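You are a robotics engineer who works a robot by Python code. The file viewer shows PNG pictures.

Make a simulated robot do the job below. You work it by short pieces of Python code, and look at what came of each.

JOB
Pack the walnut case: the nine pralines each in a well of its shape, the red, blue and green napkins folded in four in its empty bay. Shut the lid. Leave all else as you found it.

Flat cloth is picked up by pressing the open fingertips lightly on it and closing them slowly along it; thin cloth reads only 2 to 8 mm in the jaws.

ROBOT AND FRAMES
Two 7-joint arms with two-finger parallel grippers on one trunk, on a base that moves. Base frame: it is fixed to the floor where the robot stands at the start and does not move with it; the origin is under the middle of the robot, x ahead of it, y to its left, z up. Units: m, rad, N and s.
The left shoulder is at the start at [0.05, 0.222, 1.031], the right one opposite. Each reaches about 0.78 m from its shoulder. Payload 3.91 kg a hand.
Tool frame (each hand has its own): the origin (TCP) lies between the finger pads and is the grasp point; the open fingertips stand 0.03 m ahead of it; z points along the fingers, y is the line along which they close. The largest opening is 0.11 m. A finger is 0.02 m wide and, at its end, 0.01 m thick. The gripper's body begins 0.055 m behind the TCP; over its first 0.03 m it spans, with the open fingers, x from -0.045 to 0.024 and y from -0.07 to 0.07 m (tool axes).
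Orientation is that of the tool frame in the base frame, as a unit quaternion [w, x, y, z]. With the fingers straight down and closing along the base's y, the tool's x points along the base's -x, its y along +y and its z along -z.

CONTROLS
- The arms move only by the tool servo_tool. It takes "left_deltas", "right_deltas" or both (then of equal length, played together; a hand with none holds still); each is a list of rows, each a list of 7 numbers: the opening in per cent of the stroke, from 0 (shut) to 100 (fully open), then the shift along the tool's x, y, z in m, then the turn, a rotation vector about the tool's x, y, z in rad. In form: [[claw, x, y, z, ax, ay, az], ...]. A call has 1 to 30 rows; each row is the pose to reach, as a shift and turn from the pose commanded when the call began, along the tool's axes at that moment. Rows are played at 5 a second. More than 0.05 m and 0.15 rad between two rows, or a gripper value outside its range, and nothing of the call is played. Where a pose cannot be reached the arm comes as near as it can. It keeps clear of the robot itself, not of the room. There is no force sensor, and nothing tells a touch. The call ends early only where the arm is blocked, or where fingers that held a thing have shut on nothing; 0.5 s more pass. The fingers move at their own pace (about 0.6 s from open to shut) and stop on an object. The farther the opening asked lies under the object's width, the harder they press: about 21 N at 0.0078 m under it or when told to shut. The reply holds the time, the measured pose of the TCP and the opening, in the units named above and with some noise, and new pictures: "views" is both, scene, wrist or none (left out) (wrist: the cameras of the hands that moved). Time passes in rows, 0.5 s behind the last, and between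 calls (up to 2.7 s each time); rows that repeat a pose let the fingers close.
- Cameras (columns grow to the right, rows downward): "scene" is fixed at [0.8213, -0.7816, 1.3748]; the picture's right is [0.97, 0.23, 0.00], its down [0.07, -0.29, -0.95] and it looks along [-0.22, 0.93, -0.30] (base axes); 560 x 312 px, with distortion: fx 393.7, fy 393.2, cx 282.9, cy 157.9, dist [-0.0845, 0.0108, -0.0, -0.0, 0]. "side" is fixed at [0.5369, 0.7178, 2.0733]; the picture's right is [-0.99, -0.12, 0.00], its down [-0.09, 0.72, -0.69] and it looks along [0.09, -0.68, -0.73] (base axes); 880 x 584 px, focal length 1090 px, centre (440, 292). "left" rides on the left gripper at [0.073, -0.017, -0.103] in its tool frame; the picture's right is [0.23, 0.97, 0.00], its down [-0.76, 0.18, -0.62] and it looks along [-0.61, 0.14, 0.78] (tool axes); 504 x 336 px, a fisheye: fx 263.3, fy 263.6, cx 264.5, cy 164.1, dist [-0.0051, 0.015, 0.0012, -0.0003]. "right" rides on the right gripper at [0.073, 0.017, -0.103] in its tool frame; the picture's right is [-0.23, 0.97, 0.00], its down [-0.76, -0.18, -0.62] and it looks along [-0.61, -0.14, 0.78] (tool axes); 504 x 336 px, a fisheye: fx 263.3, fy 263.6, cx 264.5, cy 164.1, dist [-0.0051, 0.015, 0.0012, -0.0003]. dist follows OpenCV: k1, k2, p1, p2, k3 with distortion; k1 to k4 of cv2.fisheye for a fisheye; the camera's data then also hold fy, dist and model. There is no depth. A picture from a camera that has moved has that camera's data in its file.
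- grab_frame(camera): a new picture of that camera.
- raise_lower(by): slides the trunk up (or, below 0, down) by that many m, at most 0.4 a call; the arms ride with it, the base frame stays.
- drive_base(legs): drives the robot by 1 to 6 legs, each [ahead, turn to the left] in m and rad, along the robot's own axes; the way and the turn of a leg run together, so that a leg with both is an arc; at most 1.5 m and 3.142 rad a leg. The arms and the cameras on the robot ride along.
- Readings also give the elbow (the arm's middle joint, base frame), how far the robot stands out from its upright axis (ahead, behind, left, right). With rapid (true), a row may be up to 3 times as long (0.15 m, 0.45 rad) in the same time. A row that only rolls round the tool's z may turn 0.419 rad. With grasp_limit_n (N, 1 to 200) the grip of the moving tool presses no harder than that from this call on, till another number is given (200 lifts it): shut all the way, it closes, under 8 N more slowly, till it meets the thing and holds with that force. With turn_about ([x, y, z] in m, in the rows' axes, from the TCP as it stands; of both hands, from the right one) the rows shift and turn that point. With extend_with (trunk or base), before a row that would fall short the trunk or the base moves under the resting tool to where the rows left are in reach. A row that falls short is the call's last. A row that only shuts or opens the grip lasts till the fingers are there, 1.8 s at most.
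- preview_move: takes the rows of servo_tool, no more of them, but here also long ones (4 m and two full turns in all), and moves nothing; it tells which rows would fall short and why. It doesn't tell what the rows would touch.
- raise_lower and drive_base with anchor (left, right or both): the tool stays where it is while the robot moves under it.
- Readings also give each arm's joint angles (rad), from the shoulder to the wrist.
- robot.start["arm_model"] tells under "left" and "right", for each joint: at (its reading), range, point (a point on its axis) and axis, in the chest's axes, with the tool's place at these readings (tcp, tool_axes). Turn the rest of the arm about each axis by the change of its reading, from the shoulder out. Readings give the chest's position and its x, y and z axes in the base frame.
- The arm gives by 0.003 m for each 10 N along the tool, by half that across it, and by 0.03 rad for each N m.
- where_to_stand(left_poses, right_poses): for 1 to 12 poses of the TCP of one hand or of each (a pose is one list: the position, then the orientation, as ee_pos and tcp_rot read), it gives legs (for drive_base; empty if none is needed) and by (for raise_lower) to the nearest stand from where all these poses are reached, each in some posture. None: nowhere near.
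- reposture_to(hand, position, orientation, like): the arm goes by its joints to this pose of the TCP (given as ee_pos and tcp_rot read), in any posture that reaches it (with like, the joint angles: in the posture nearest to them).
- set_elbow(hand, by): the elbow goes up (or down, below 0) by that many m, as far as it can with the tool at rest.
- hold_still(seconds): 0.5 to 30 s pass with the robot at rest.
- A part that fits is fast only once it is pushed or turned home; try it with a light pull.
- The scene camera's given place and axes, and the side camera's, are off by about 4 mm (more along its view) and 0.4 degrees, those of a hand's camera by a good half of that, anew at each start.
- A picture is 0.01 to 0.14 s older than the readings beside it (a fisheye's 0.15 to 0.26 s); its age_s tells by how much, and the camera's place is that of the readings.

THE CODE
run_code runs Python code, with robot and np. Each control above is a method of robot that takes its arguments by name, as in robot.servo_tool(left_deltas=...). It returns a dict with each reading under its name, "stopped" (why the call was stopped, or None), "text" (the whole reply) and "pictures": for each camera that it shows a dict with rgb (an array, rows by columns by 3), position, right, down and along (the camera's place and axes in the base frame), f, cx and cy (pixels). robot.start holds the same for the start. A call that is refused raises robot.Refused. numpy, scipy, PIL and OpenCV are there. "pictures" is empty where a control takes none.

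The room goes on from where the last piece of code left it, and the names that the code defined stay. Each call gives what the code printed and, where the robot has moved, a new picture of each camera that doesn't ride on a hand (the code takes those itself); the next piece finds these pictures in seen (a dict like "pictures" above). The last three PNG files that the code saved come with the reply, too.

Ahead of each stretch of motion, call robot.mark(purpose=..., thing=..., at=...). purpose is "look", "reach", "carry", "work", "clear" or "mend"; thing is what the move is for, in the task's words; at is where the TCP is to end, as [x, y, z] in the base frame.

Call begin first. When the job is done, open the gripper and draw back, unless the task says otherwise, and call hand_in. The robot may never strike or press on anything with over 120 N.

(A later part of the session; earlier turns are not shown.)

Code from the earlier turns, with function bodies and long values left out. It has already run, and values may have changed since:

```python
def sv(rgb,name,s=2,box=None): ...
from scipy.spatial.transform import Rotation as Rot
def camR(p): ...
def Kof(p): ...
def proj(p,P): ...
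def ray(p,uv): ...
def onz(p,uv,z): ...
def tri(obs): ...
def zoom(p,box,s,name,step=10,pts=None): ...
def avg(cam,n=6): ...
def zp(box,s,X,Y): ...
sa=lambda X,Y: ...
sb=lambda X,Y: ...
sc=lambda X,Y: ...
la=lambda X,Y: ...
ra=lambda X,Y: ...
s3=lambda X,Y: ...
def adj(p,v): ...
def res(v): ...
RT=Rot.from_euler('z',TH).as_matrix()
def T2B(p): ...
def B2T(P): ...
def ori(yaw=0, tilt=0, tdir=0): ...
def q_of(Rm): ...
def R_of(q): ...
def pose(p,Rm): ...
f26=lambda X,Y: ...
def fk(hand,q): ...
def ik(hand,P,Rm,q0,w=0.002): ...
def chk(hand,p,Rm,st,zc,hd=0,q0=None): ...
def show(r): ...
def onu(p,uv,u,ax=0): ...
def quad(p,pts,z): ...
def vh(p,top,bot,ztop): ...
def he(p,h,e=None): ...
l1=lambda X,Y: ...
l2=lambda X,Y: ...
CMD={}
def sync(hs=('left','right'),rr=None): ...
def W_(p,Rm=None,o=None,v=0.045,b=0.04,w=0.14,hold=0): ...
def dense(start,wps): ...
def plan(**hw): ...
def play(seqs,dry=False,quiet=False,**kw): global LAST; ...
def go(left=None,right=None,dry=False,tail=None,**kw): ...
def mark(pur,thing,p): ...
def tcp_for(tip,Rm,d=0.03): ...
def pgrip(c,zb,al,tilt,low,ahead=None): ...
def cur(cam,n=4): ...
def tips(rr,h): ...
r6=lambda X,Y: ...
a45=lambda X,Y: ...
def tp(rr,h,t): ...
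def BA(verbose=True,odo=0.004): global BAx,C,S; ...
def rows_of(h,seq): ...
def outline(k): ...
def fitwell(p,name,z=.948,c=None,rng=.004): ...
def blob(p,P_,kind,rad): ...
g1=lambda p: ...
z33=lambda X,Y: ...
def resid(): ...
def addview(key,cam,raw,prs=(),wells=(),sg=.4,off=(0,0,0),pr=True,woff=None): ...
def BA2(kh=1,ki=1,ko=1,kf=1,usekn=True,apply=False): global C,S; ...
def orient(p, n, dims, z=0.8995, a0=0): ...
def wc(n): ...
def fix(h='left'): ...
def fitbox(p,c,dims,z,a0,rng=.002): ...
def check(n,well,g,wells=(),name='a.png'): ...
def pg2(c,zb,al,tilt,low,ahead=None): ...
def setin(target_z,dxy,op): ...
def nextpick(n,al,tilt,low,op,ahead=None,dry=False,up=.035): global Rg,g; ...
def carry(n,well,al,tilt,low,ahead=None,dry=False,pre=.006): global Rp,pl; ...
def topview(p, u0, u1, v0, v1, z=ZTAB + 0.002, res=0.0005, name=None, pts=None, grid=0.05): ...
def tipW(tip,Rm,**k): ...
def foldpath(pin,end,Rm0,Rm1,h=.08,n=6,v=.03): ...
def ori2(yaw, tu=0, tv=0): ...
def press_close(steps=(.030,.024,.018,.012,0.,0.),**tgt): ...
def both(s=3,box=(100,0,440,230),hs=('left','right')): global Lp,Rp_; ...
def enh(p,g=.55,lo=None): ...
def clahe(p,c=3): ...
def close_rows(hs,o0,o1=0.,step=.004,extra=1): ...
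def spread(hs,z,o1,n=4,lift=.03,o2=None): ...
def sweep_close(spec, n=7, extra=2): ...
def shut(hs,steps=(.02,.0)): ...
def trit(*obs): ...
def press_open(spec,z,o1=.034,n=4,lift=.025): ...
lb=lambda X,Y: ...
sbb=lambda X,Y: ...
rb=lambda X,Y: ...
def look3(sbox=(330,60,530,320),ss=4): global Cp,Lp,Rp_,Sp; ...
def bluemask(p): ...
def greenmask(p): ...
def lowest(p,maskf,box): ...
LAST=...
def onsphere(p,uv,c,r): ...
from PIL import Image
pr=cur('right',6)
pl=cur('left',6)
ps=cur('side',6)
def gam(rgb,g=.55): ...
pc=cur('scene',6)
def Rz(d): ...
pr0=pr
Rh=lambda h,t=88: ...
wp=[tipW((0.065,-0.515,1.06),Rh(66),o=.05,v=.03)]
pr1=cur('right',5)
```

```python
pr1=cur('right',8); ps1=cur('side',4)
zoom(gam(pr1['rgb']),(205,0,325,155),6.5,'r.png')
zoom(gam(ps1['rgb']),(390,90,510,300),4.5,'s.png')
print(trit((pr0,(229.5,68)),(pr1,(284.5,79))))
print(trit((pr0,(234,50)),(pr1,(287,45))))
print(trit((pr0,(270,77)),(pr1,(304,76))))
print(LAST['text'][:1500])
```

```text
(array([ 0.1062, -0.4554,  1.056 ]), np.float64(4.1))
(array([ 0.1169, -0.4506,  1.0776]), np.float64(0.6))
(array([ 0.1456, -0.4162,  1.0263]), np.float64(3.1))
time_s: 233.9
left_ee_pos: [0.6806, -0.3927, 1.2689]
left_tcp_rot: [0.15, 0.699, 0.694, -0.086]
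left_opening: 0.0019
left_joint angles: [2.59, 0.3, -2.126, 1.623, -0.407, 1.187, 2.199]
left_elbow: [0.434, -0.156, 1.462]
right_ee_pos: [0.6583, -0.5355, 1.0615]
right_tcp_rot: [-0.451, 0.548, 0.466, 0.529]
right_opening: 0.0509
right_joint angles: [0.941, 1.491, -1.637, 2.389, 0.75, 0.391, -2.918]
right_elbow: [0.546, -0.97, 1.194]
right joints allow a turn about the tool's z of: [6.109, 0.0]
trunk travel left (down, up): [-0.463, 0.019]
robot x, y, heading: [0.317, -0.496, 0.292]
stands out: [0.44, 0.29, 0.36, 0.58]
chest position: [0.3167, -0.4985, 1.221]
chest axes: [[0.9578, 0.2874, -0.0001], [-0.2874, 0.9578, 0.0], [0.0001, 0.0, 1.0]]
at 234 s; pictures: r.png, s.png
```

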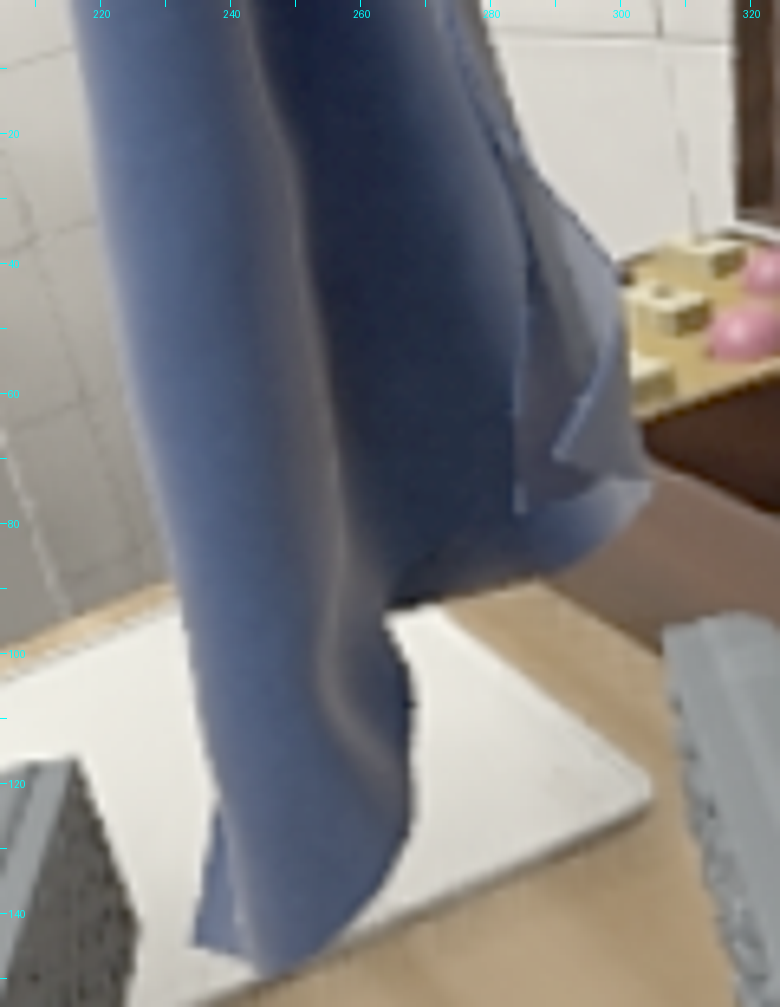

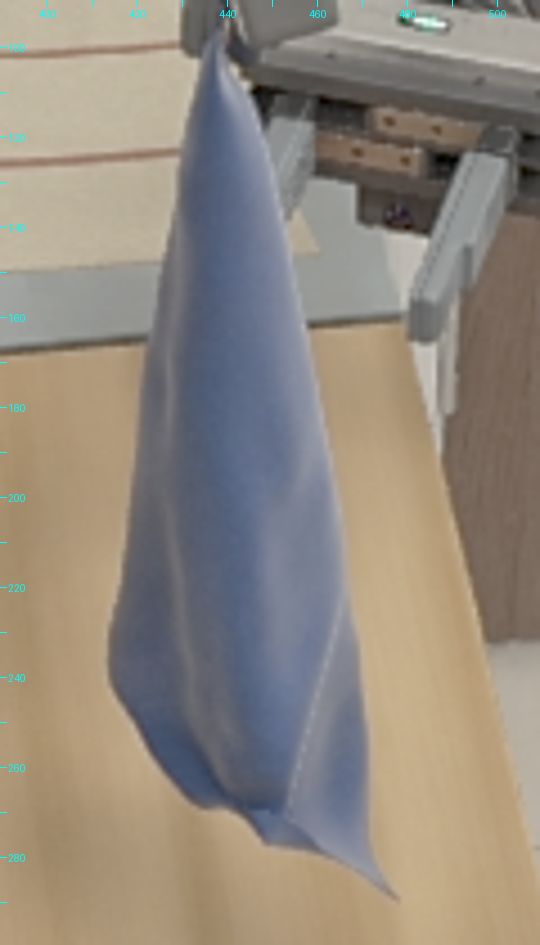

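```python
print('B2',trit((pr0,(229.5,68)),(pr1,(289.5,70))))
print('B1',trit((pr0,(240,71)),(pr1,(284,78.5))))
print('hem',trit((pr0,(234,50)),(pr1,(298.5,48))))
print('hem',trit((pr0,(231,40)),(pr1,(298.5,40))))
print('hem',trit((pr0,(224.5,20)),(pr1,(284,23))))
print('fold',trit((pr0,(270,77)),(pr1,(304,75))))
print('C',trit((ps1,(478,289)),(pr1,(234,145))))
print(B2T(pr1['position']))
zoom(enh(pr1) if False else clahe(pr1['rgb']),(265,10,320,100),11,'r.png')
zoom(clahe(pr0['rgb']),(210,10,280,100),11,'r0.png')
```

```text
B2 (array([ 0.1087, -0.4628,  1.0617]), np.float64(0.2))
B1 (array([ 0.1138, -0.4367,  1.0457]), np.float64(1.1))
hem (array([ 0.119 , -0.4649,  1.079 ]), np.float64(2.0))
hem (array([ 0.1191, -0.4674,  1.0884]), np.float64(5.1))
hem (array([ 0.1161, -0.4561,  1.1053]), np.float64(9.4))
fold (array([ 0.1457, -0.4165,  1.027 ]), np.float64(3.5))
C (array([ 0.0617, -0.3563,  0.9477]), np.float64(0.7))
[ 0.02518796 -0.64094482  1.13658224]
Traceback (most recent call last):
  File "code85", line 9, in <module>
    zoom(enh(pr1) if False else clahe(pr1['rgb']),(265,10,320,100),11,'r.png')
                                ~~~~~^^^^^^^^^^^^
  File "code46", line 6, in clahe
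    q=dict(p); lab=cv2.cvtColor(p['rgb'],cv2.COLOR_RGB2LAB); lab[...,0]=cv2.createCLAHE(c,(6,6)).apply(lab[...,0]); q['rgb']=cv2.cvtColor(lab,cv2.COLOR_LAB2RGB); return q
ValueError: dictionary update sequence element #0 has length 504; 2 is required
at 234 s; pictures: none, as the robot has not moved
```

```python
zoom(clahe(pr1),(265,10,320,100),11,'r.png')
zoom(clahe(pr0),(210,10,280,100),11,'r0.png')
```

```text
at 234 s; pictures: r.png, r0.png
```

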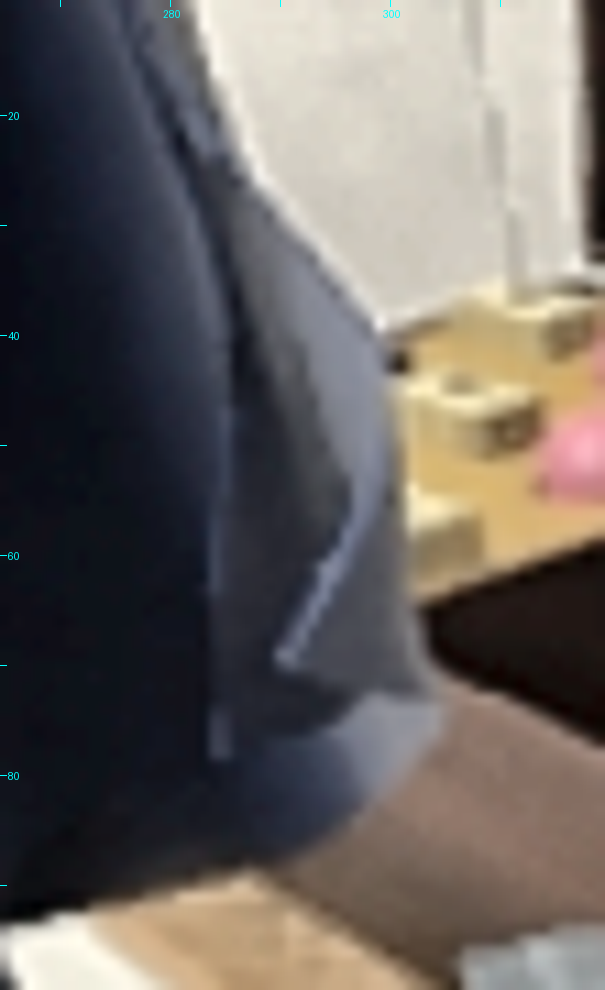

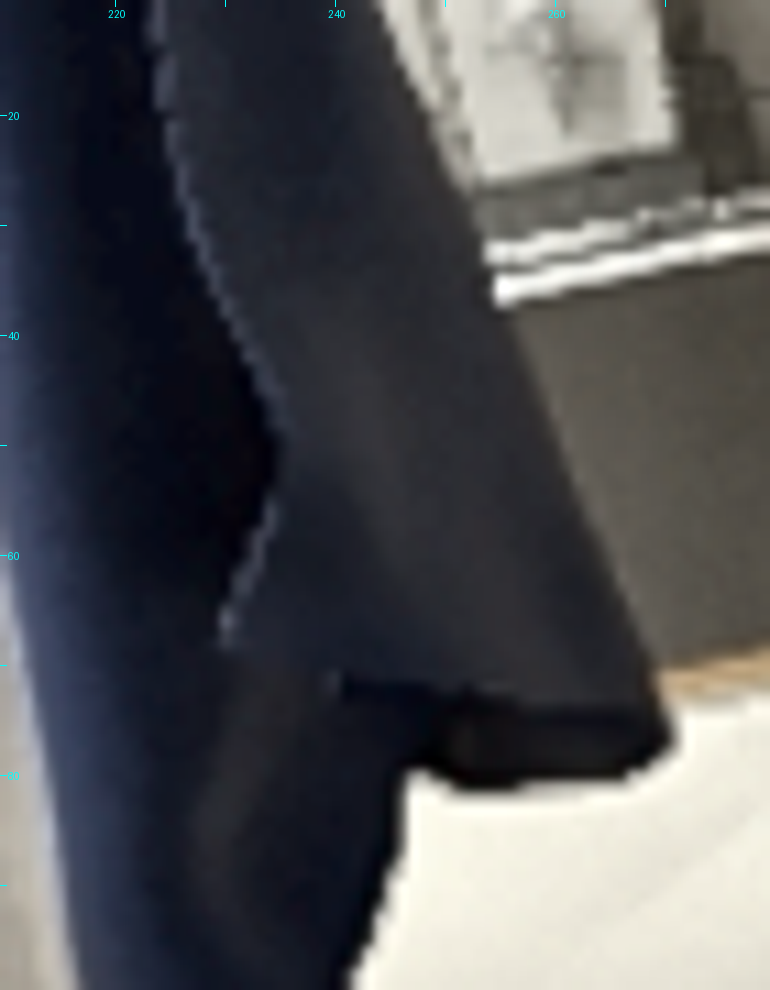

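```python
def pn(p,a,b):
    d=ray(p,np.array([a,b],float))@RT; n=np.cross(d[0],d[1]); return n/np.linalg.norm(n)
n0=pn(pr0,(229.5,68),(250,72.5)); n1=pn(pr1,(289.5,70),(301,73))
m0=pn(pr0,(229.5,68),(234.5,54)); m1=pn(pr1,(289.5,70),(297.5,55))
e1=np.cross(m0,m1); e1/=np.linalg.norm(e1); e1*=np.sign(e1[2]); print('upper',e1)
for a,b in ((n0,n1),(n0,e1),(n1,e1)):
    e=np.cross(a,b); e/=np.linalg.norm(e); e*=np.sign(e[0]); n=np.cross(e1,e); n/=np.linalg.norm(n); print(e.round(2),'normal',n.round(2),'heading',np.degrees(np.arctan2(e[1],e[0])).round())
B2=np.array([0.1087,-0.4628,1.0617])
for h in (40,45,50,55):
    d=np.array([np.cos(np.radians(h)),np.sin(np.radians(h)),0])
    for t in (88,75):
        print(h,t,end=' ')
        go(right=[tipW(B2-d*.02+[0.002,0,.005],Rh(h,t),o=.03,v=.03),tipW(B2+d*.021+[0.002,0,.004],Rh(h,t),o=.03,v=.02)],dry=True)
```

```text
upper [ 0.54650867 -0.25504659  0.7976713 ]
[ 0.81  0.25 -0.54] normal [-0.06  0.94  0.34] heading 17.0
[ 0.84  0.17 -0.52] normal [-0.    0.95  0.31] heading 12.0
[ 0.84  0.11 -0.54] normal [0.05 0.96 0.27] heading 8.0
40 88 7 rows; right hand would fall short: row 3, 4, 5 (row 3: joint 4 at its end (1 is at the shoulder); short by 0.007 m and 0.07 rad; another posture of the arm reaches the last pose; with extend_with the robot looks for a place from which the rows are in reach)
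40 75 7 rows; right hand would fall short: row 3, 4, 5, 6, 7 (row 3: joint 4 at its end (1 is at the shoulder); short by 0.016 m and 0.157 rad; the last pose is in reach with the trunk moved by -0.25 m; with extend_with the robot looks for a place from which the rows are in reach)
45 88 6 rows; right hand would fall short: row 3 (row 3: joint 4 at its end (1 is at the shoulder); short by 0.007 m and 0.052 rad; another posture of the arm reaches the last pose; with extend_with the robot looks for a place from which the rows are in reach)
45 75 7 rows; right hand would fall short: row 3, 4, 5, 6, 7 (row 3: joint 4 at its end (1 is at the shoulder); short by 0.014 m and 0.122 rad; the last pose is in reach with the trunk moved by -0.25 m; with extend_with the robot looks for a place from which the rows are in reach)
50 88 6 rows; every row is in reach
50 75 6 rows; right hand would fall short: row 3, 4, 5 (row 3: joint 4 at its end (1 is at the shoulder); short by 0.017 m and 0.14 rad; another posture of the arm reaches the last pose; with extend_with the robot looks for a place from which the rows are in reach)
55 88 5 rows; every row is in reach
55 75 6 rows; right hand would fall short: row 3 (row 3: joint 4 at its end (1 is at the shoulder); short by 0.009 m and 0.07 rad; another posture of the arm reaches the last pose; with extend_with the robot looks for a place from which the rows are in reach)
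at 234 s; pictures: scene, side
```

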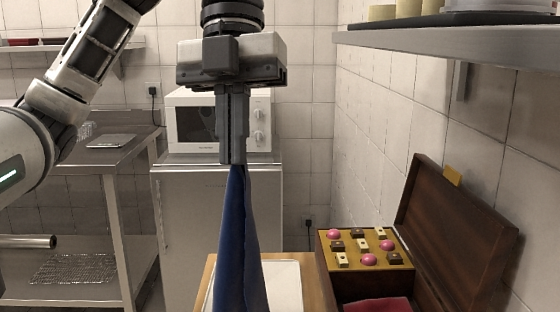

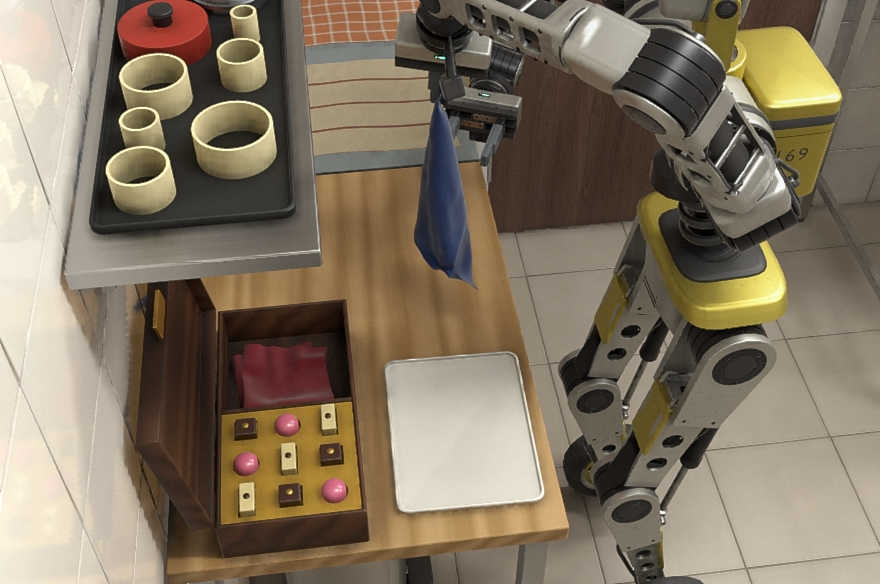

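```python
def dl(h): 
    a=np.radians(h); return np.array([np.cos(a),np.sin(a),0]),np.array([-np.sin(a),np.cos(a),0])
d,l=dl(45)
fin=B2+d*.021-l*.007+[0,0,.003]
wp=[tipW(B2-d*.012-l*.005+[0,0,.003],Rh(53),o=.032,v=.025),tipW(fin,Rh(45),o=.03,v=.013)]
r=go(right=wp,dry=True)
mark('reach','blue napkin',fin)
r=go(right=wp)
pr2=cur('right',4); pr2=cur('right',5)
zoom(gam(pr2['rgb']),(200,40,340,190),6,'r.png',pts=proj(pr2,T2B(np.array([B2,[0.1138,-0.4367,1.0457],fin]))))
```

```text
6 rows; every row is in reach
right 6 rows -> [ 0.1065 -0.4739  1.0671] err mm [-0.8  0.2  1.4] deg [-0.  -0.   0.1] open 0.0318 q [ 0.06  0.83 -0.66  2.44 -0.08 -0.41 -2.4 ] t 237.6
at 238 s; pictures: scene, side, r.png
```

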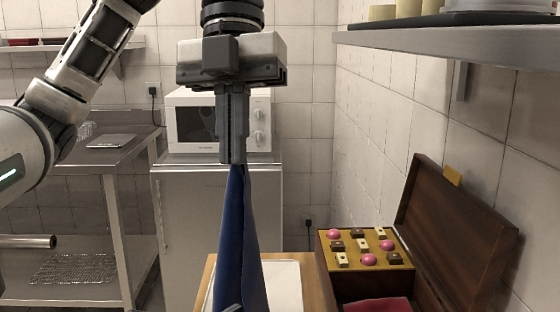

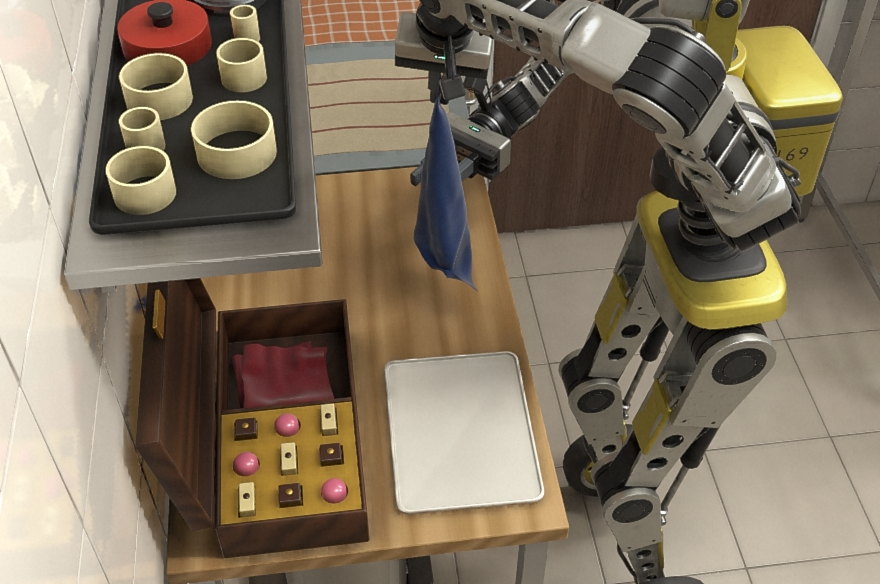

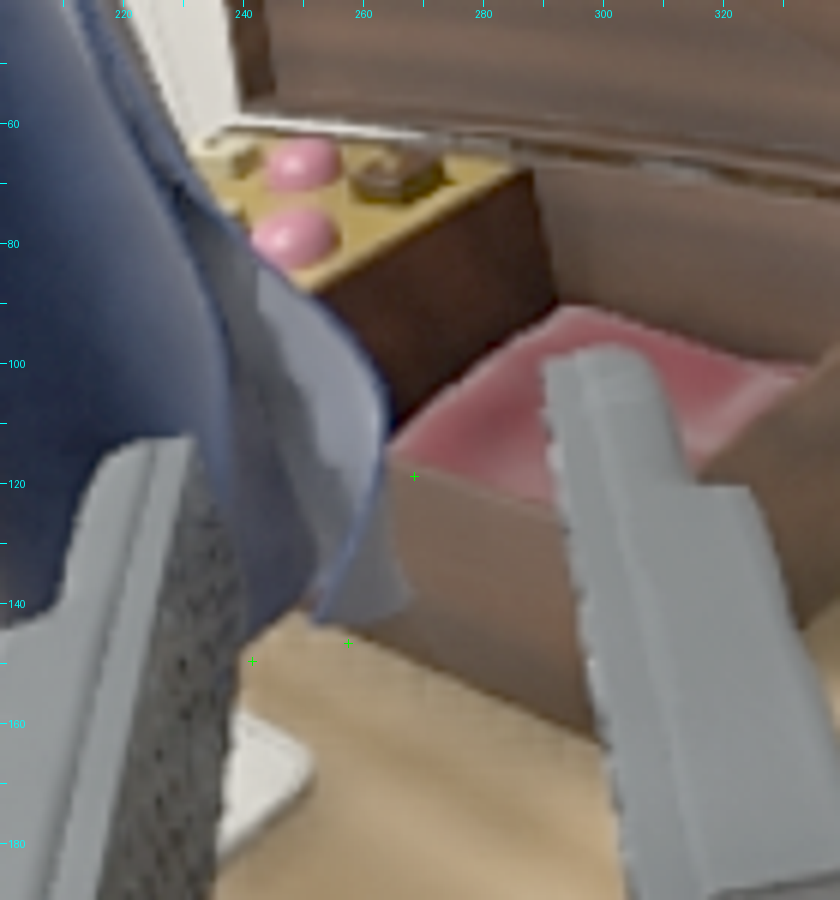

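```python
def intool(P,h='right'):
    p,Rm,_=CMD[h]; return ((np.array(P)-p)@(RT.T@Rm)).round(4)
for o in [((pr1,(289.5,70)),(pr2,(251,143))),((pr0,(229.5,68)),(pr2,(251,143))),((pr0,(229.5,68)),(pr1,(289.5,70)),(pr2,(251,143)))]:
    X,e=trit(*o); print(X,e,intool(X))
for o in [((pr1,(299,42)),(pr2,(262,101))),((pr0,(234,50)),(pr2,(263,112))),((pr1,(284,78.5)),(pr2,(238,149)))]:
    X,e=trit(*o); print(X,e,intool(X))
Image.fromarray(gam(pr2['rgb'])).resize((1008,672),Image.BICUBIC).save('r.png')
```

```text
[ 0.1144 -0.4496  1.0558] 0.5 [-0.0092 -0.0123  0.0227]
[ 0.1083 -0.4581  1.0614] 2.0 [-0.0039 -0.0106  0.0122]
[ 0.1088 -0.4592  1.0612] 2.4 [-0.0041 -0.0095  0.0117]
[ 0.1257 -0.455   1.0788] 0.2 [ 0.014  -0.0005  0.026 ]
[ 0.1184 -0.4629  1.079 ] 2.3 [ 0.0138 -0.0001  0.0153]
[ 0.118  -0.4258  1.0395] 0.5 [-0.0248 -0.0266  0.0426]
at 238 s; pictures: r.png
```

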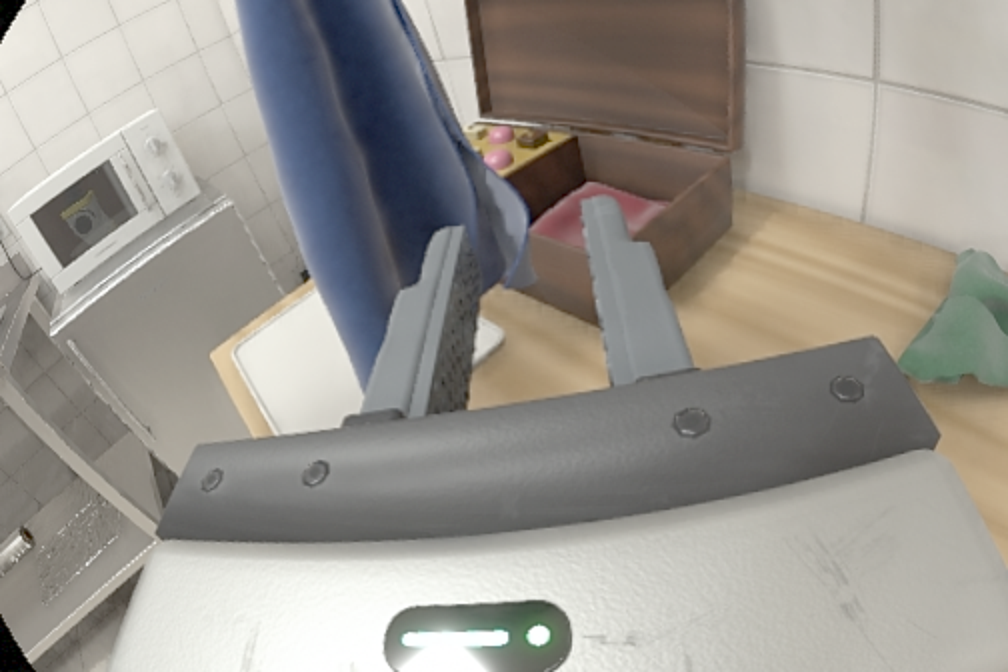

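```python
fin2=fin+d*.008+l*.002+[0,0,-.003]
mark('reach','blue napkin',fin2)
r=go(right=[tipW(fin2,Rh(45),o=.026,v=.01)],tail=[.014,0.,0.])
pr3=cur('right',4); pr3=cur('right',5)
zoom(gam(pr3['rgb']),(200,40,340,190),6,'r.png')
```

```text
right 4 rows -> [ 0.1111 -0.4657  1.0636] err mm [-0.5  1.3  0.9] deg [-0.  -0.   0.1] open 0.0018 q [ 0.09  0.79 -0.69  2.42 -0.08 -0.42 -2.41] t 238.8
at 239 s; pictures: scene, side, r.png
```

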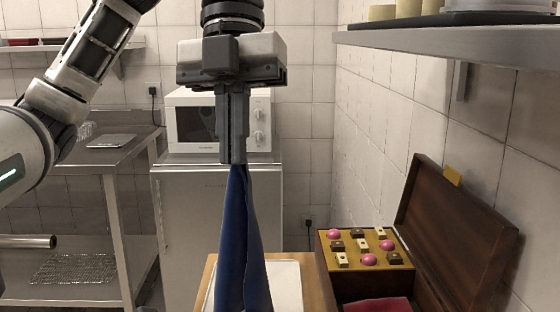

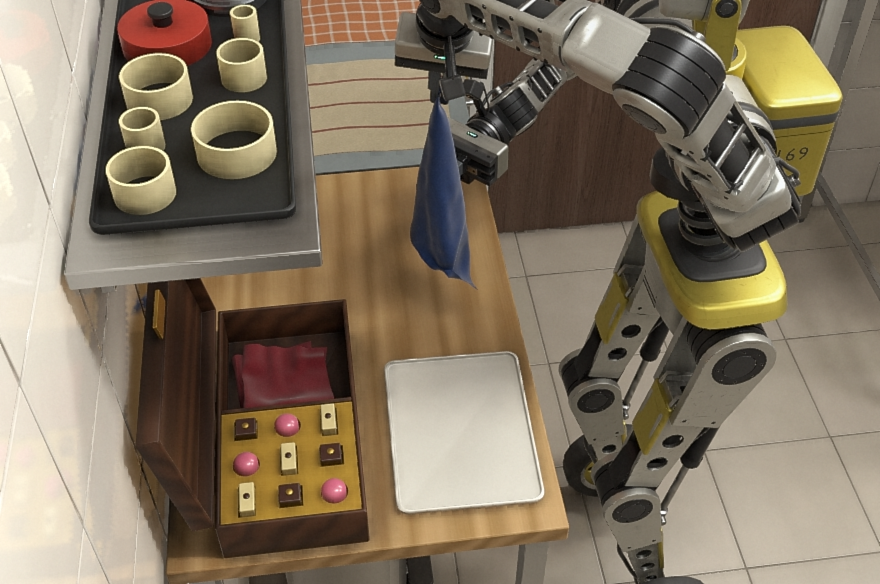

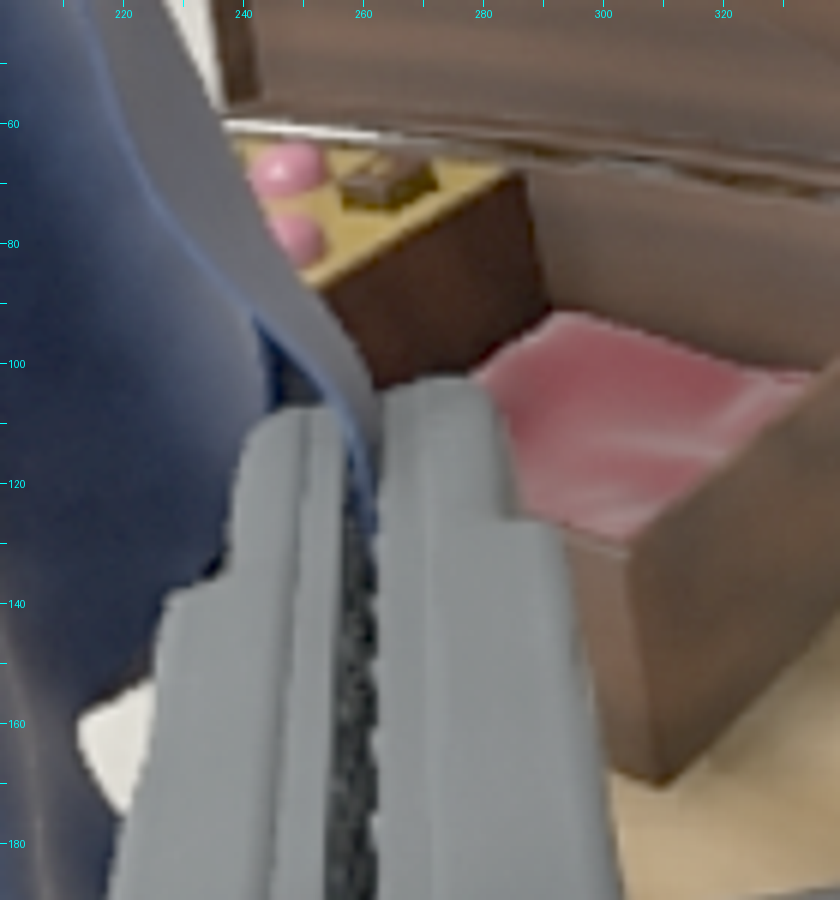

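```python
wl=[tipW((0.11,-0.415,1.225),ori2(215,0,-12),v=.03,w=.14),tipW((0.105,-0.42,1.19),ori2(150,0,0),v=.03),tipW((0.10,-0.42,1.15),ori2(90,0,8),v=.02)]
wr=[tipW((0.125,-0.53,1.10),Rh(75,75),v=.025,w=.08),tipW((0.11,-0.60,1.145),Rh(90,45),v=.02,w=.07),tipW((0.10,-0.625,1.15),ori2(-90,0,18),v=.015,w=.06)]
sq=plan(left=wl,right=wr)
print({h:len(sq[h]) for h in sq})
def tipof(row): return row[0]+RT.T@row[1][:,2]*.03
n=max(len(sq[h]) for h in sq)
for i in range(n):
    a=tipof(sq['left'][min(i,len(sq['left'])-1)]); b=tipof(sq['right'][min(i,len(sq['right'])-1)])
    print(i,a.round(3),b.round(3),np.linalg.norm(a-b).round(3))
r=go(left=wl,right=wr,dry=True)
```

```text
{'left': 25, 'right': 25}
0 [ 0.11  -0.42   1.239] [ 0.132 -0.451  1.064] 0.179
1 [ 0.11  -0.419  1.237] [ 0.132 -0.462  1.07 ] 0.174
2 [ 0.11  -0.418  1.235] [ 0.131 -0.474  1.075] 0.171
3 [ 0.11  -0.418  1.233] [ 0.13  -0.485  1.08 ] 0.168
4 [ 0.11  -0.417  1.231] [ 0.128 -0.496  1.085] 0.167
5 [ 0.11  -0.417  1.228] [ 0.127 -0.507  1.09 ] 0.166
6 [ 0.109 -0.416  1.225] [ 0.125 -0.517  1.096] 0.165
7 [ 0.109 -0.417  1.222] [ 0.123 -0.527  1.101] 0.164
8 [ 0.109 -0.417  1.219] [ 0.122 -0.536  1.106] 0.165
9 [ 0.108 -0.417  1.215] [ 0.121 -0.545  1.111] 0.166
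10 [ 0.107 -0.417  1.212] [ 0.119 -0.554  1.116] 0.168
11 [ 0.107 -0.417  1.208] [ 0.118 -0.563  1.121] 0.17
12 [ 0.106 -0.418  1.204] [ 0.116 -0.571  1.126] 0.172
13 [ 0.106 -0.418  1.2  ] [ 0.114 -0.578  1.131] 0.174
14 [ 0.105 -0.419  1.195] [ 0.112 -0.585  1.135] 0.177
15 [ 0.105 -0.419  1.191] [ 0.111 -0.591  1.138] 0.18
16 [ 0.104 -0.419  1.187] [ 0.109 -0.597  1.141] 0.183
17 [ 0.104 -0.42   1.182] [ 0.108 -0.602  1.143] 0.187
18 [ 0.103 -0.42   1.177] [ 0.107 -0.607  1.145] 0.19
19 [ 0.102 -0.42   1.172] [ 0.106 -0.611  1.146] 0.192
20 [ 0.102 -0.42   1.167] [ 0.104 -0.614  1.147] 0.195
21 [ 0.101 -0.42   1.162] [ 0.103 -0.617  1.148] 0.197
22 [ 0.101 -0.42   1.157] [ 0.102 -0.62   1.149] 0.2
23 [ 0.1   -0.42   1.152] [ 0.101 -0.623  1.15 ] 0.203
24 [ 0.1  -0.42  1.15] [ 0.1   -0.625  1.15 ] 0.205
25 rows; every row is in reach
at 239 s; pictures: scene, side
```

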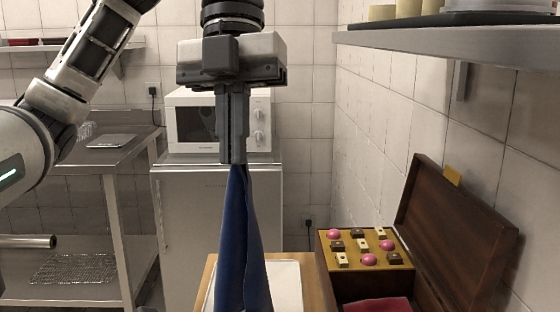

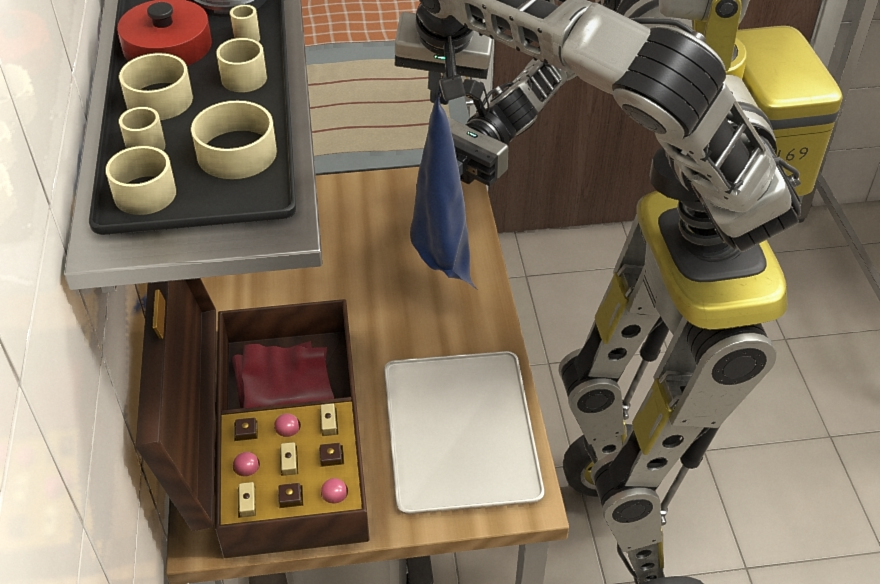

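```python
mark('work','blue napkin',(0.10,-0.42,1.15))
r=go(left=wl,right=wr)
pl=cur('left',3); pr=cur('right',3)
Image.fromarray(np.vstack([gam(pl['rgb'],.7),gam(pr['rgb'],.7)])).resize((756,1008),Image.BICUBIC).save('r.png')
```

```text
left 25 rows -> [ 0.1002 -0.424   1.1811] err mm [0.2 0.2 1.4] deg [-0.2 -0.  -0. ] open 0.0019 q [ 2.14  0.12 -1.72  1.58 -1.03  1.63 -0.2 ] t 244.7
right 25 rows -> [ 0.0994 -0.634   1.1797] err mm [-0.6  0.3  1.2] deg [-0.1  0.2 -0.2] open 0.0018 q [ 2.48  1.11 -2.16  2.02 -0.92  1.41 -0.73] t 244.7
at 246 s; pictures: scene, side, r.png
```

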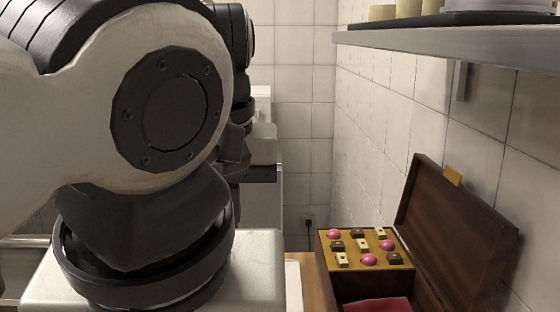

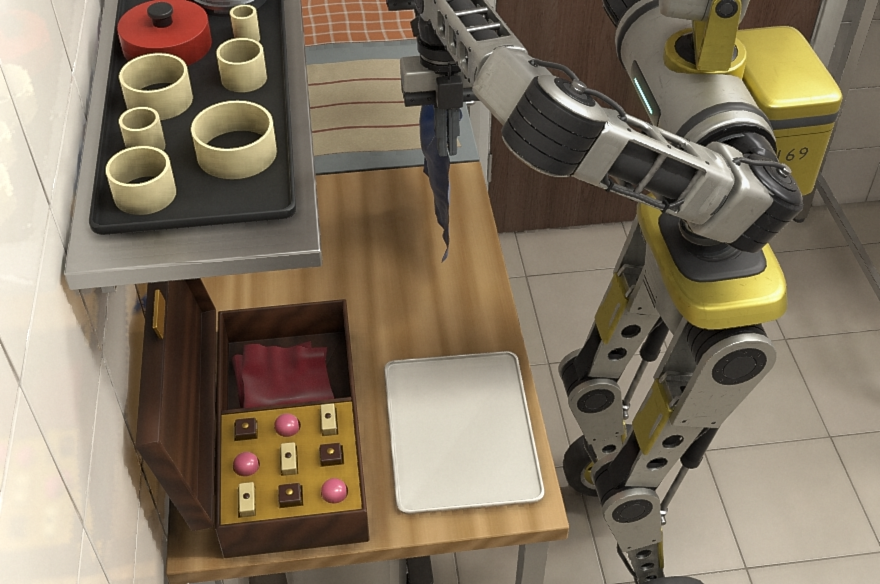

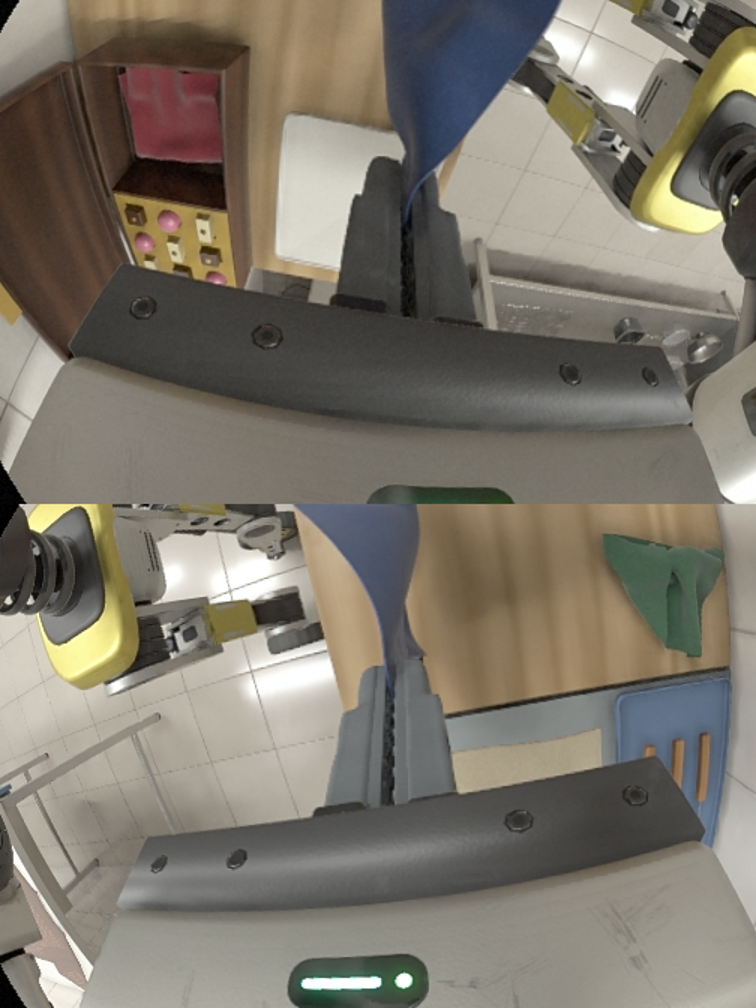

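```python
ps=cur('side',5); pl=cur('left',4); pr=cur('right',4)
zoom(gam(ps['rgb']),(390,70,510,280),4.5,'s.png')
zoom(gam(pl['rgb']),(220,0,400,170),5,'l.png')
zoom(gam(pr['rgb']),(170,0,330,150),5,'r.png')
print(onu(ps,np.array([[444,262.]]),-.41,1))
print(onz(pl,np.array([[374,0.]]),1.155) if False else onu(pl,np.array([[374,0.],[340,50]]),1.155,2), onu(pr,np.array([[196,0.],[230,30]]),1.15,2))
```

```text
[[ 0.10444944 -0.41        0.95439563]]
[[ 0.07107733 -0.50086462  1.155     ]
 [ 0.07695006 -0.47327273  1.155     ]] [[ 0.07534143 -0.54520917  1.15      ]
 [ 0.09060048 -0.56919051  1.15      ]]
at 246 s; pictures: s.png, l.png, r.png
```

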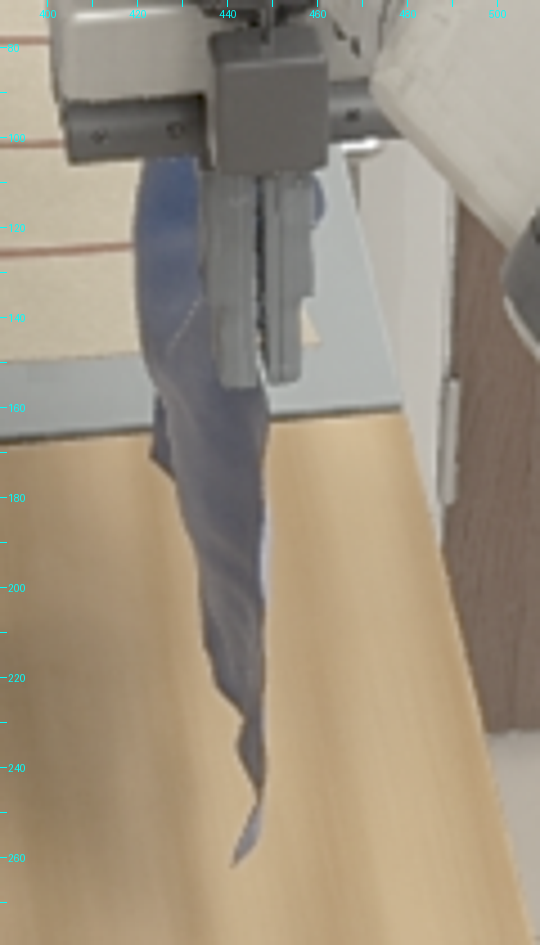

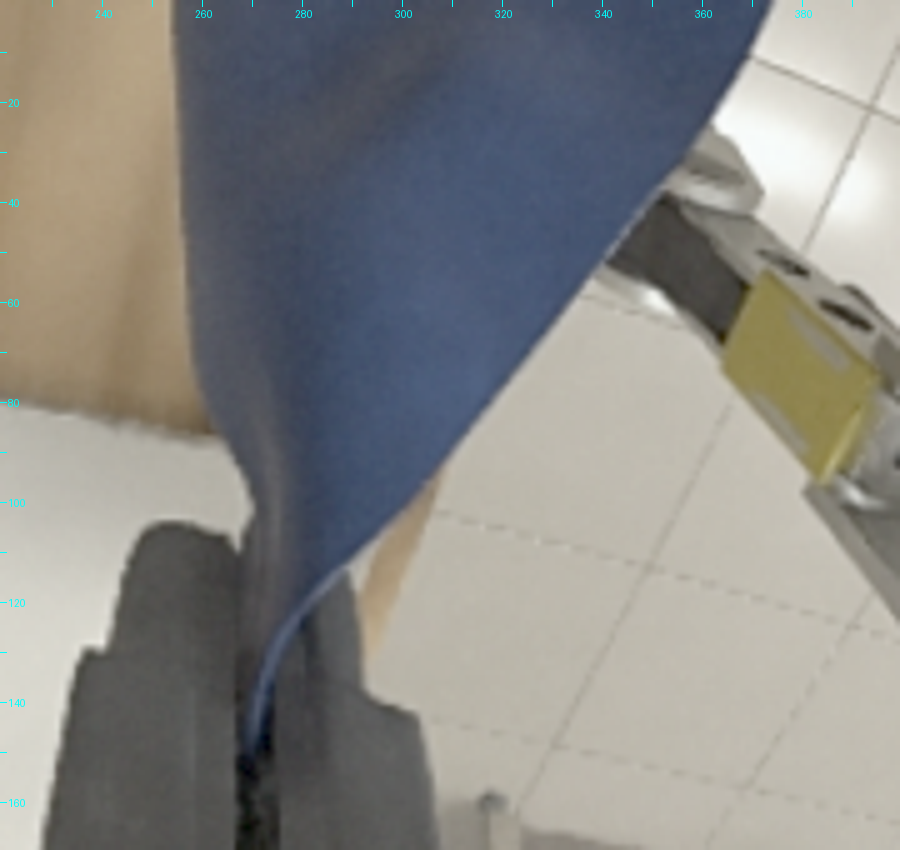

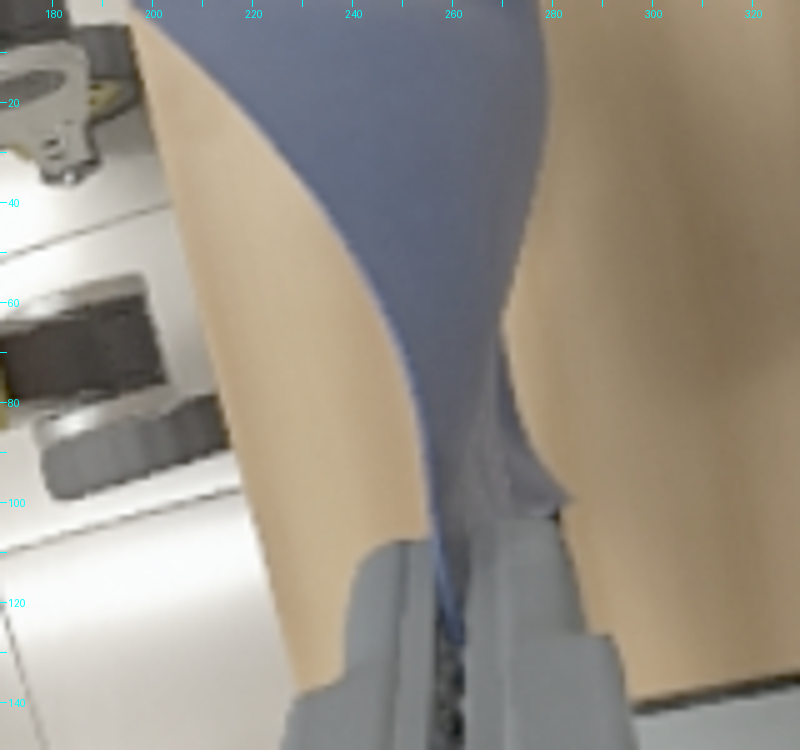

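```python
print(trit((pr,(283,100)),(ps,(423,171))))
for v in (-.39,-.41,-.43,-.45,-.47): 
    X=onu(ps,np.array([[441,262.]]),v,1); print(X.round(3),proj(pl,T2B(X)).round())
```

```text
(array([ 0.1055, -0.6427,  0.9311]), np.float64(1.2))
[[ 0.112 -0.39   0.975]] [[254.  51.]]
[[ 0.109 -0.41   0.955]] [[260.  31.]]
[[ 0.106 -0.43   0.935]] [[267.  12.]]
[[ 0.104 -0.45   0.915]] [[273.  -5.]]
[[ 0.101 -0.47   0.894]] [[278. -20.]]
at 246 s; pictures: none, as the robot has not moved
```

```python
RL=ori2(90,0,8); RR=ori2(-90,0,18)
def two(path,vl,vr,RL=RL,RR=RR):
    return dict(left=[tipW((u,vl,z),RL,v=s,b=.03) for u,z,s in path],right=[tipW((u,vr,z),RR,v=s,b=.03) for u,z,s in path])
path=[(0.088,1.108,.018),(0.125,1.072,.02),(0.19,1.01,.024),(0.24,0.975,.02)]
kw=two(path,-0.417,-0.631)
r=go(dry=True,**kw)
mark('work','blue napkin',(0.24,-0.417,0.975))
r=go(**kw)
pl=cur('left',3); pr=cur('right',3); ps=cur('side',4)
topview(ps,0.02,0.34,-0.72,-0.34,z=.879,res=.0004,name='s.png')
Image.fromarray(np.vstack([gam(pl['rgb'],.7),gam(pr['rgb'],.7)])).resize((756,1008),Image.BICUBIC).save('r.png')
```

```text
13 rows; every row is in reach
left 13 rows -> [ 0.2396 -0.4211  1.0053] err mm [-0.4  0.1  0.6] deg [-0.   0.2  0. ] open 0.0019 q [ 1.72 -0.07 -1.95  1.02 -1.31  1.44 -0.58] t 249.1
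right 13 rows -> [ 0.2391 -0.6398  1.0035] err mm [-0.9  0.5 -0. ] deg [ 0.   0.2 -0.1] open 0.0018 q [ 1.84  0.84 -2.1   1.5  -1.07  1.1  -1.06] t 249.1
at 249 s; pictures: scene, side, s.png, r.png
```

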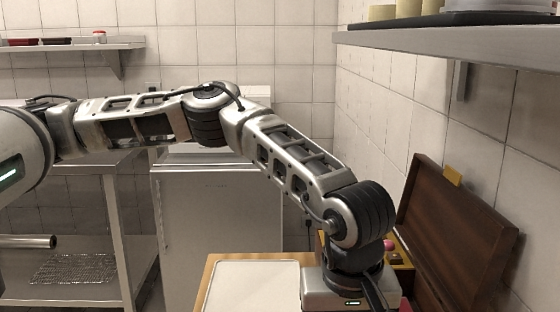

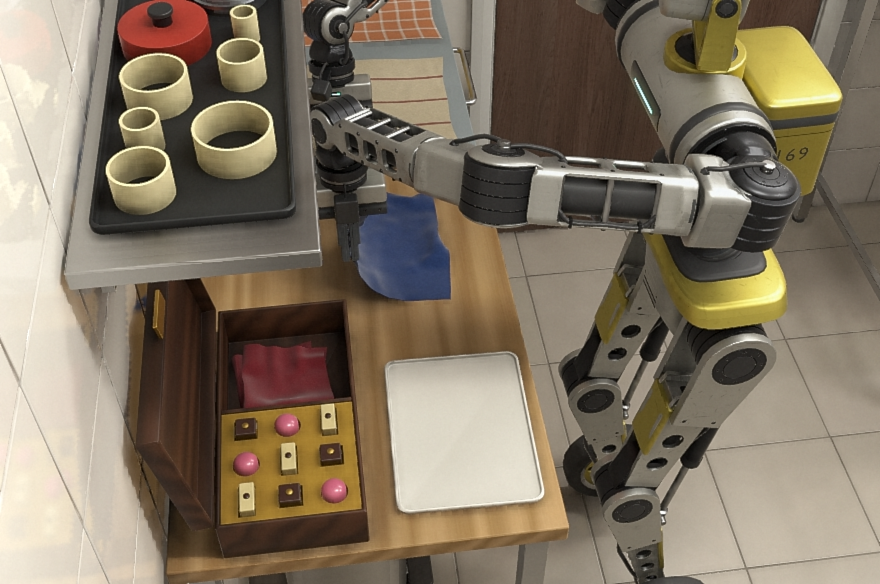

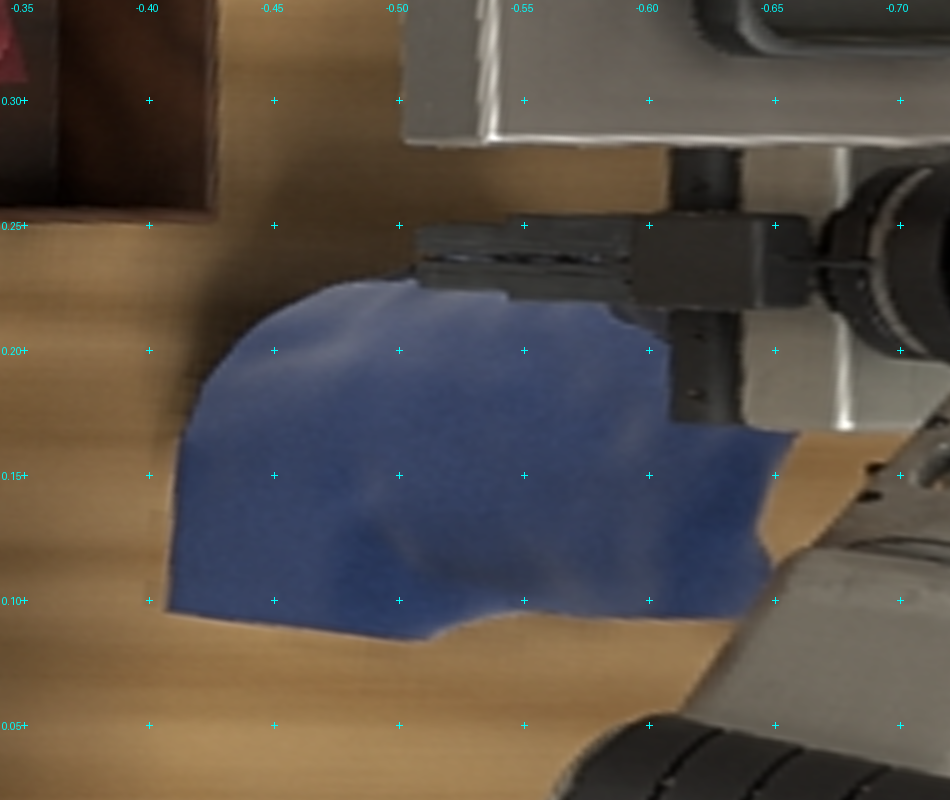

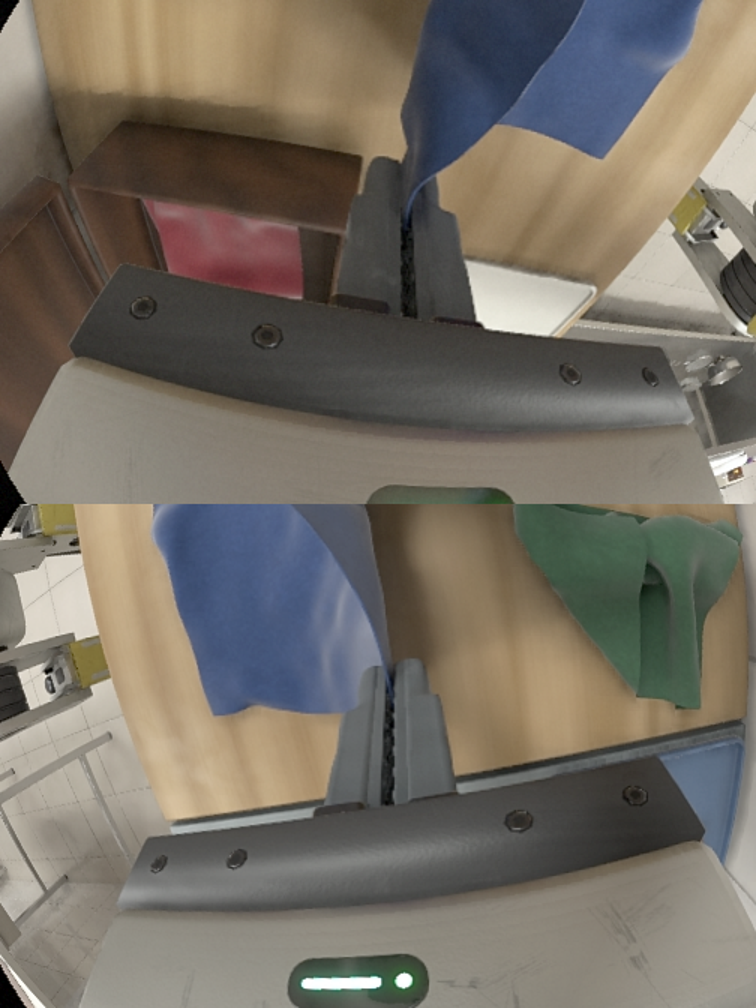

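```python
print(onu(pl,np.array([[601/2,158/1.5]])*[4/3,1],.879,2), onu(pr,np.array([[215/1.5,(715-504)/1.5]]),.879,2))
path=[(0.19,0.95,.02),(0.125,0.908,.018),(0.116,0.888,.01)]
kw=two(path,-0.417,-0.633)
r=go(dry=True,**kw)
```

```text
[[ 0.09633179 -0.40655933  0.879     ]] [[ 0.09299366 -0.64025945  0.879     ]]
11 rows; every row is in reach
at 249 s; pictures: scene, side
```

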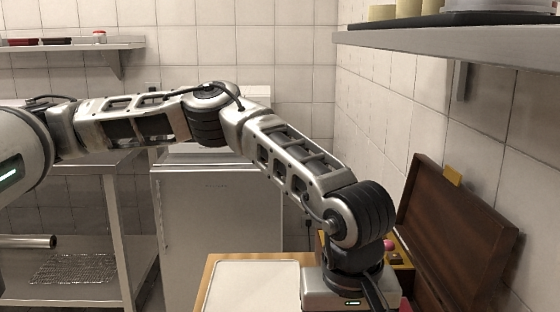

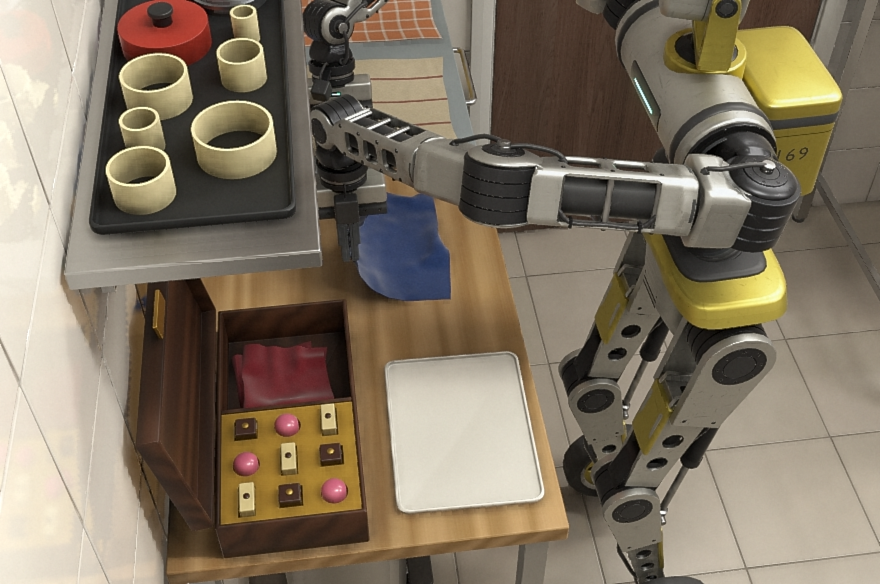

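```python
mark('work','blue napkin',(0.116,-0.417,0.888))
r=go(**kw)
pl=cur('left',3); pr=cur('right',3); ps=cur('side',4)
topview(ps,0.02,0.34,-0.72,-0.34,z=.879,res=.0004,name='s.png')
Image.fromarray(np.vstack([gam(pl['rgb'],.7),gam(pr['rgb'],.7)])).resize((756,1008),Image.BICUBIC).save('r.png')
```

```text
left 11 rows -> [ 0.1148 -0.4208  0.9192] err mm [-1.2  0.4  1.5] deg [-0.1  0.1  0. ] open 0.0019 q [ 1.69  0.02 -2.08  1.59 -1.45  1.2  -0.09] t 251.7
right 11 rows -> [ 0.1154 -0.6412  0.919 ] err mm [-0.6  1.1  2.5] deg [ 0.   0.  -0.3] open 0.0018 q [ 1.72  1.11 -2.18  1.99 -1.46  0.87 -0.78] t 251.7
at 252 s; pictures: scene, side, s.png, r.png
```

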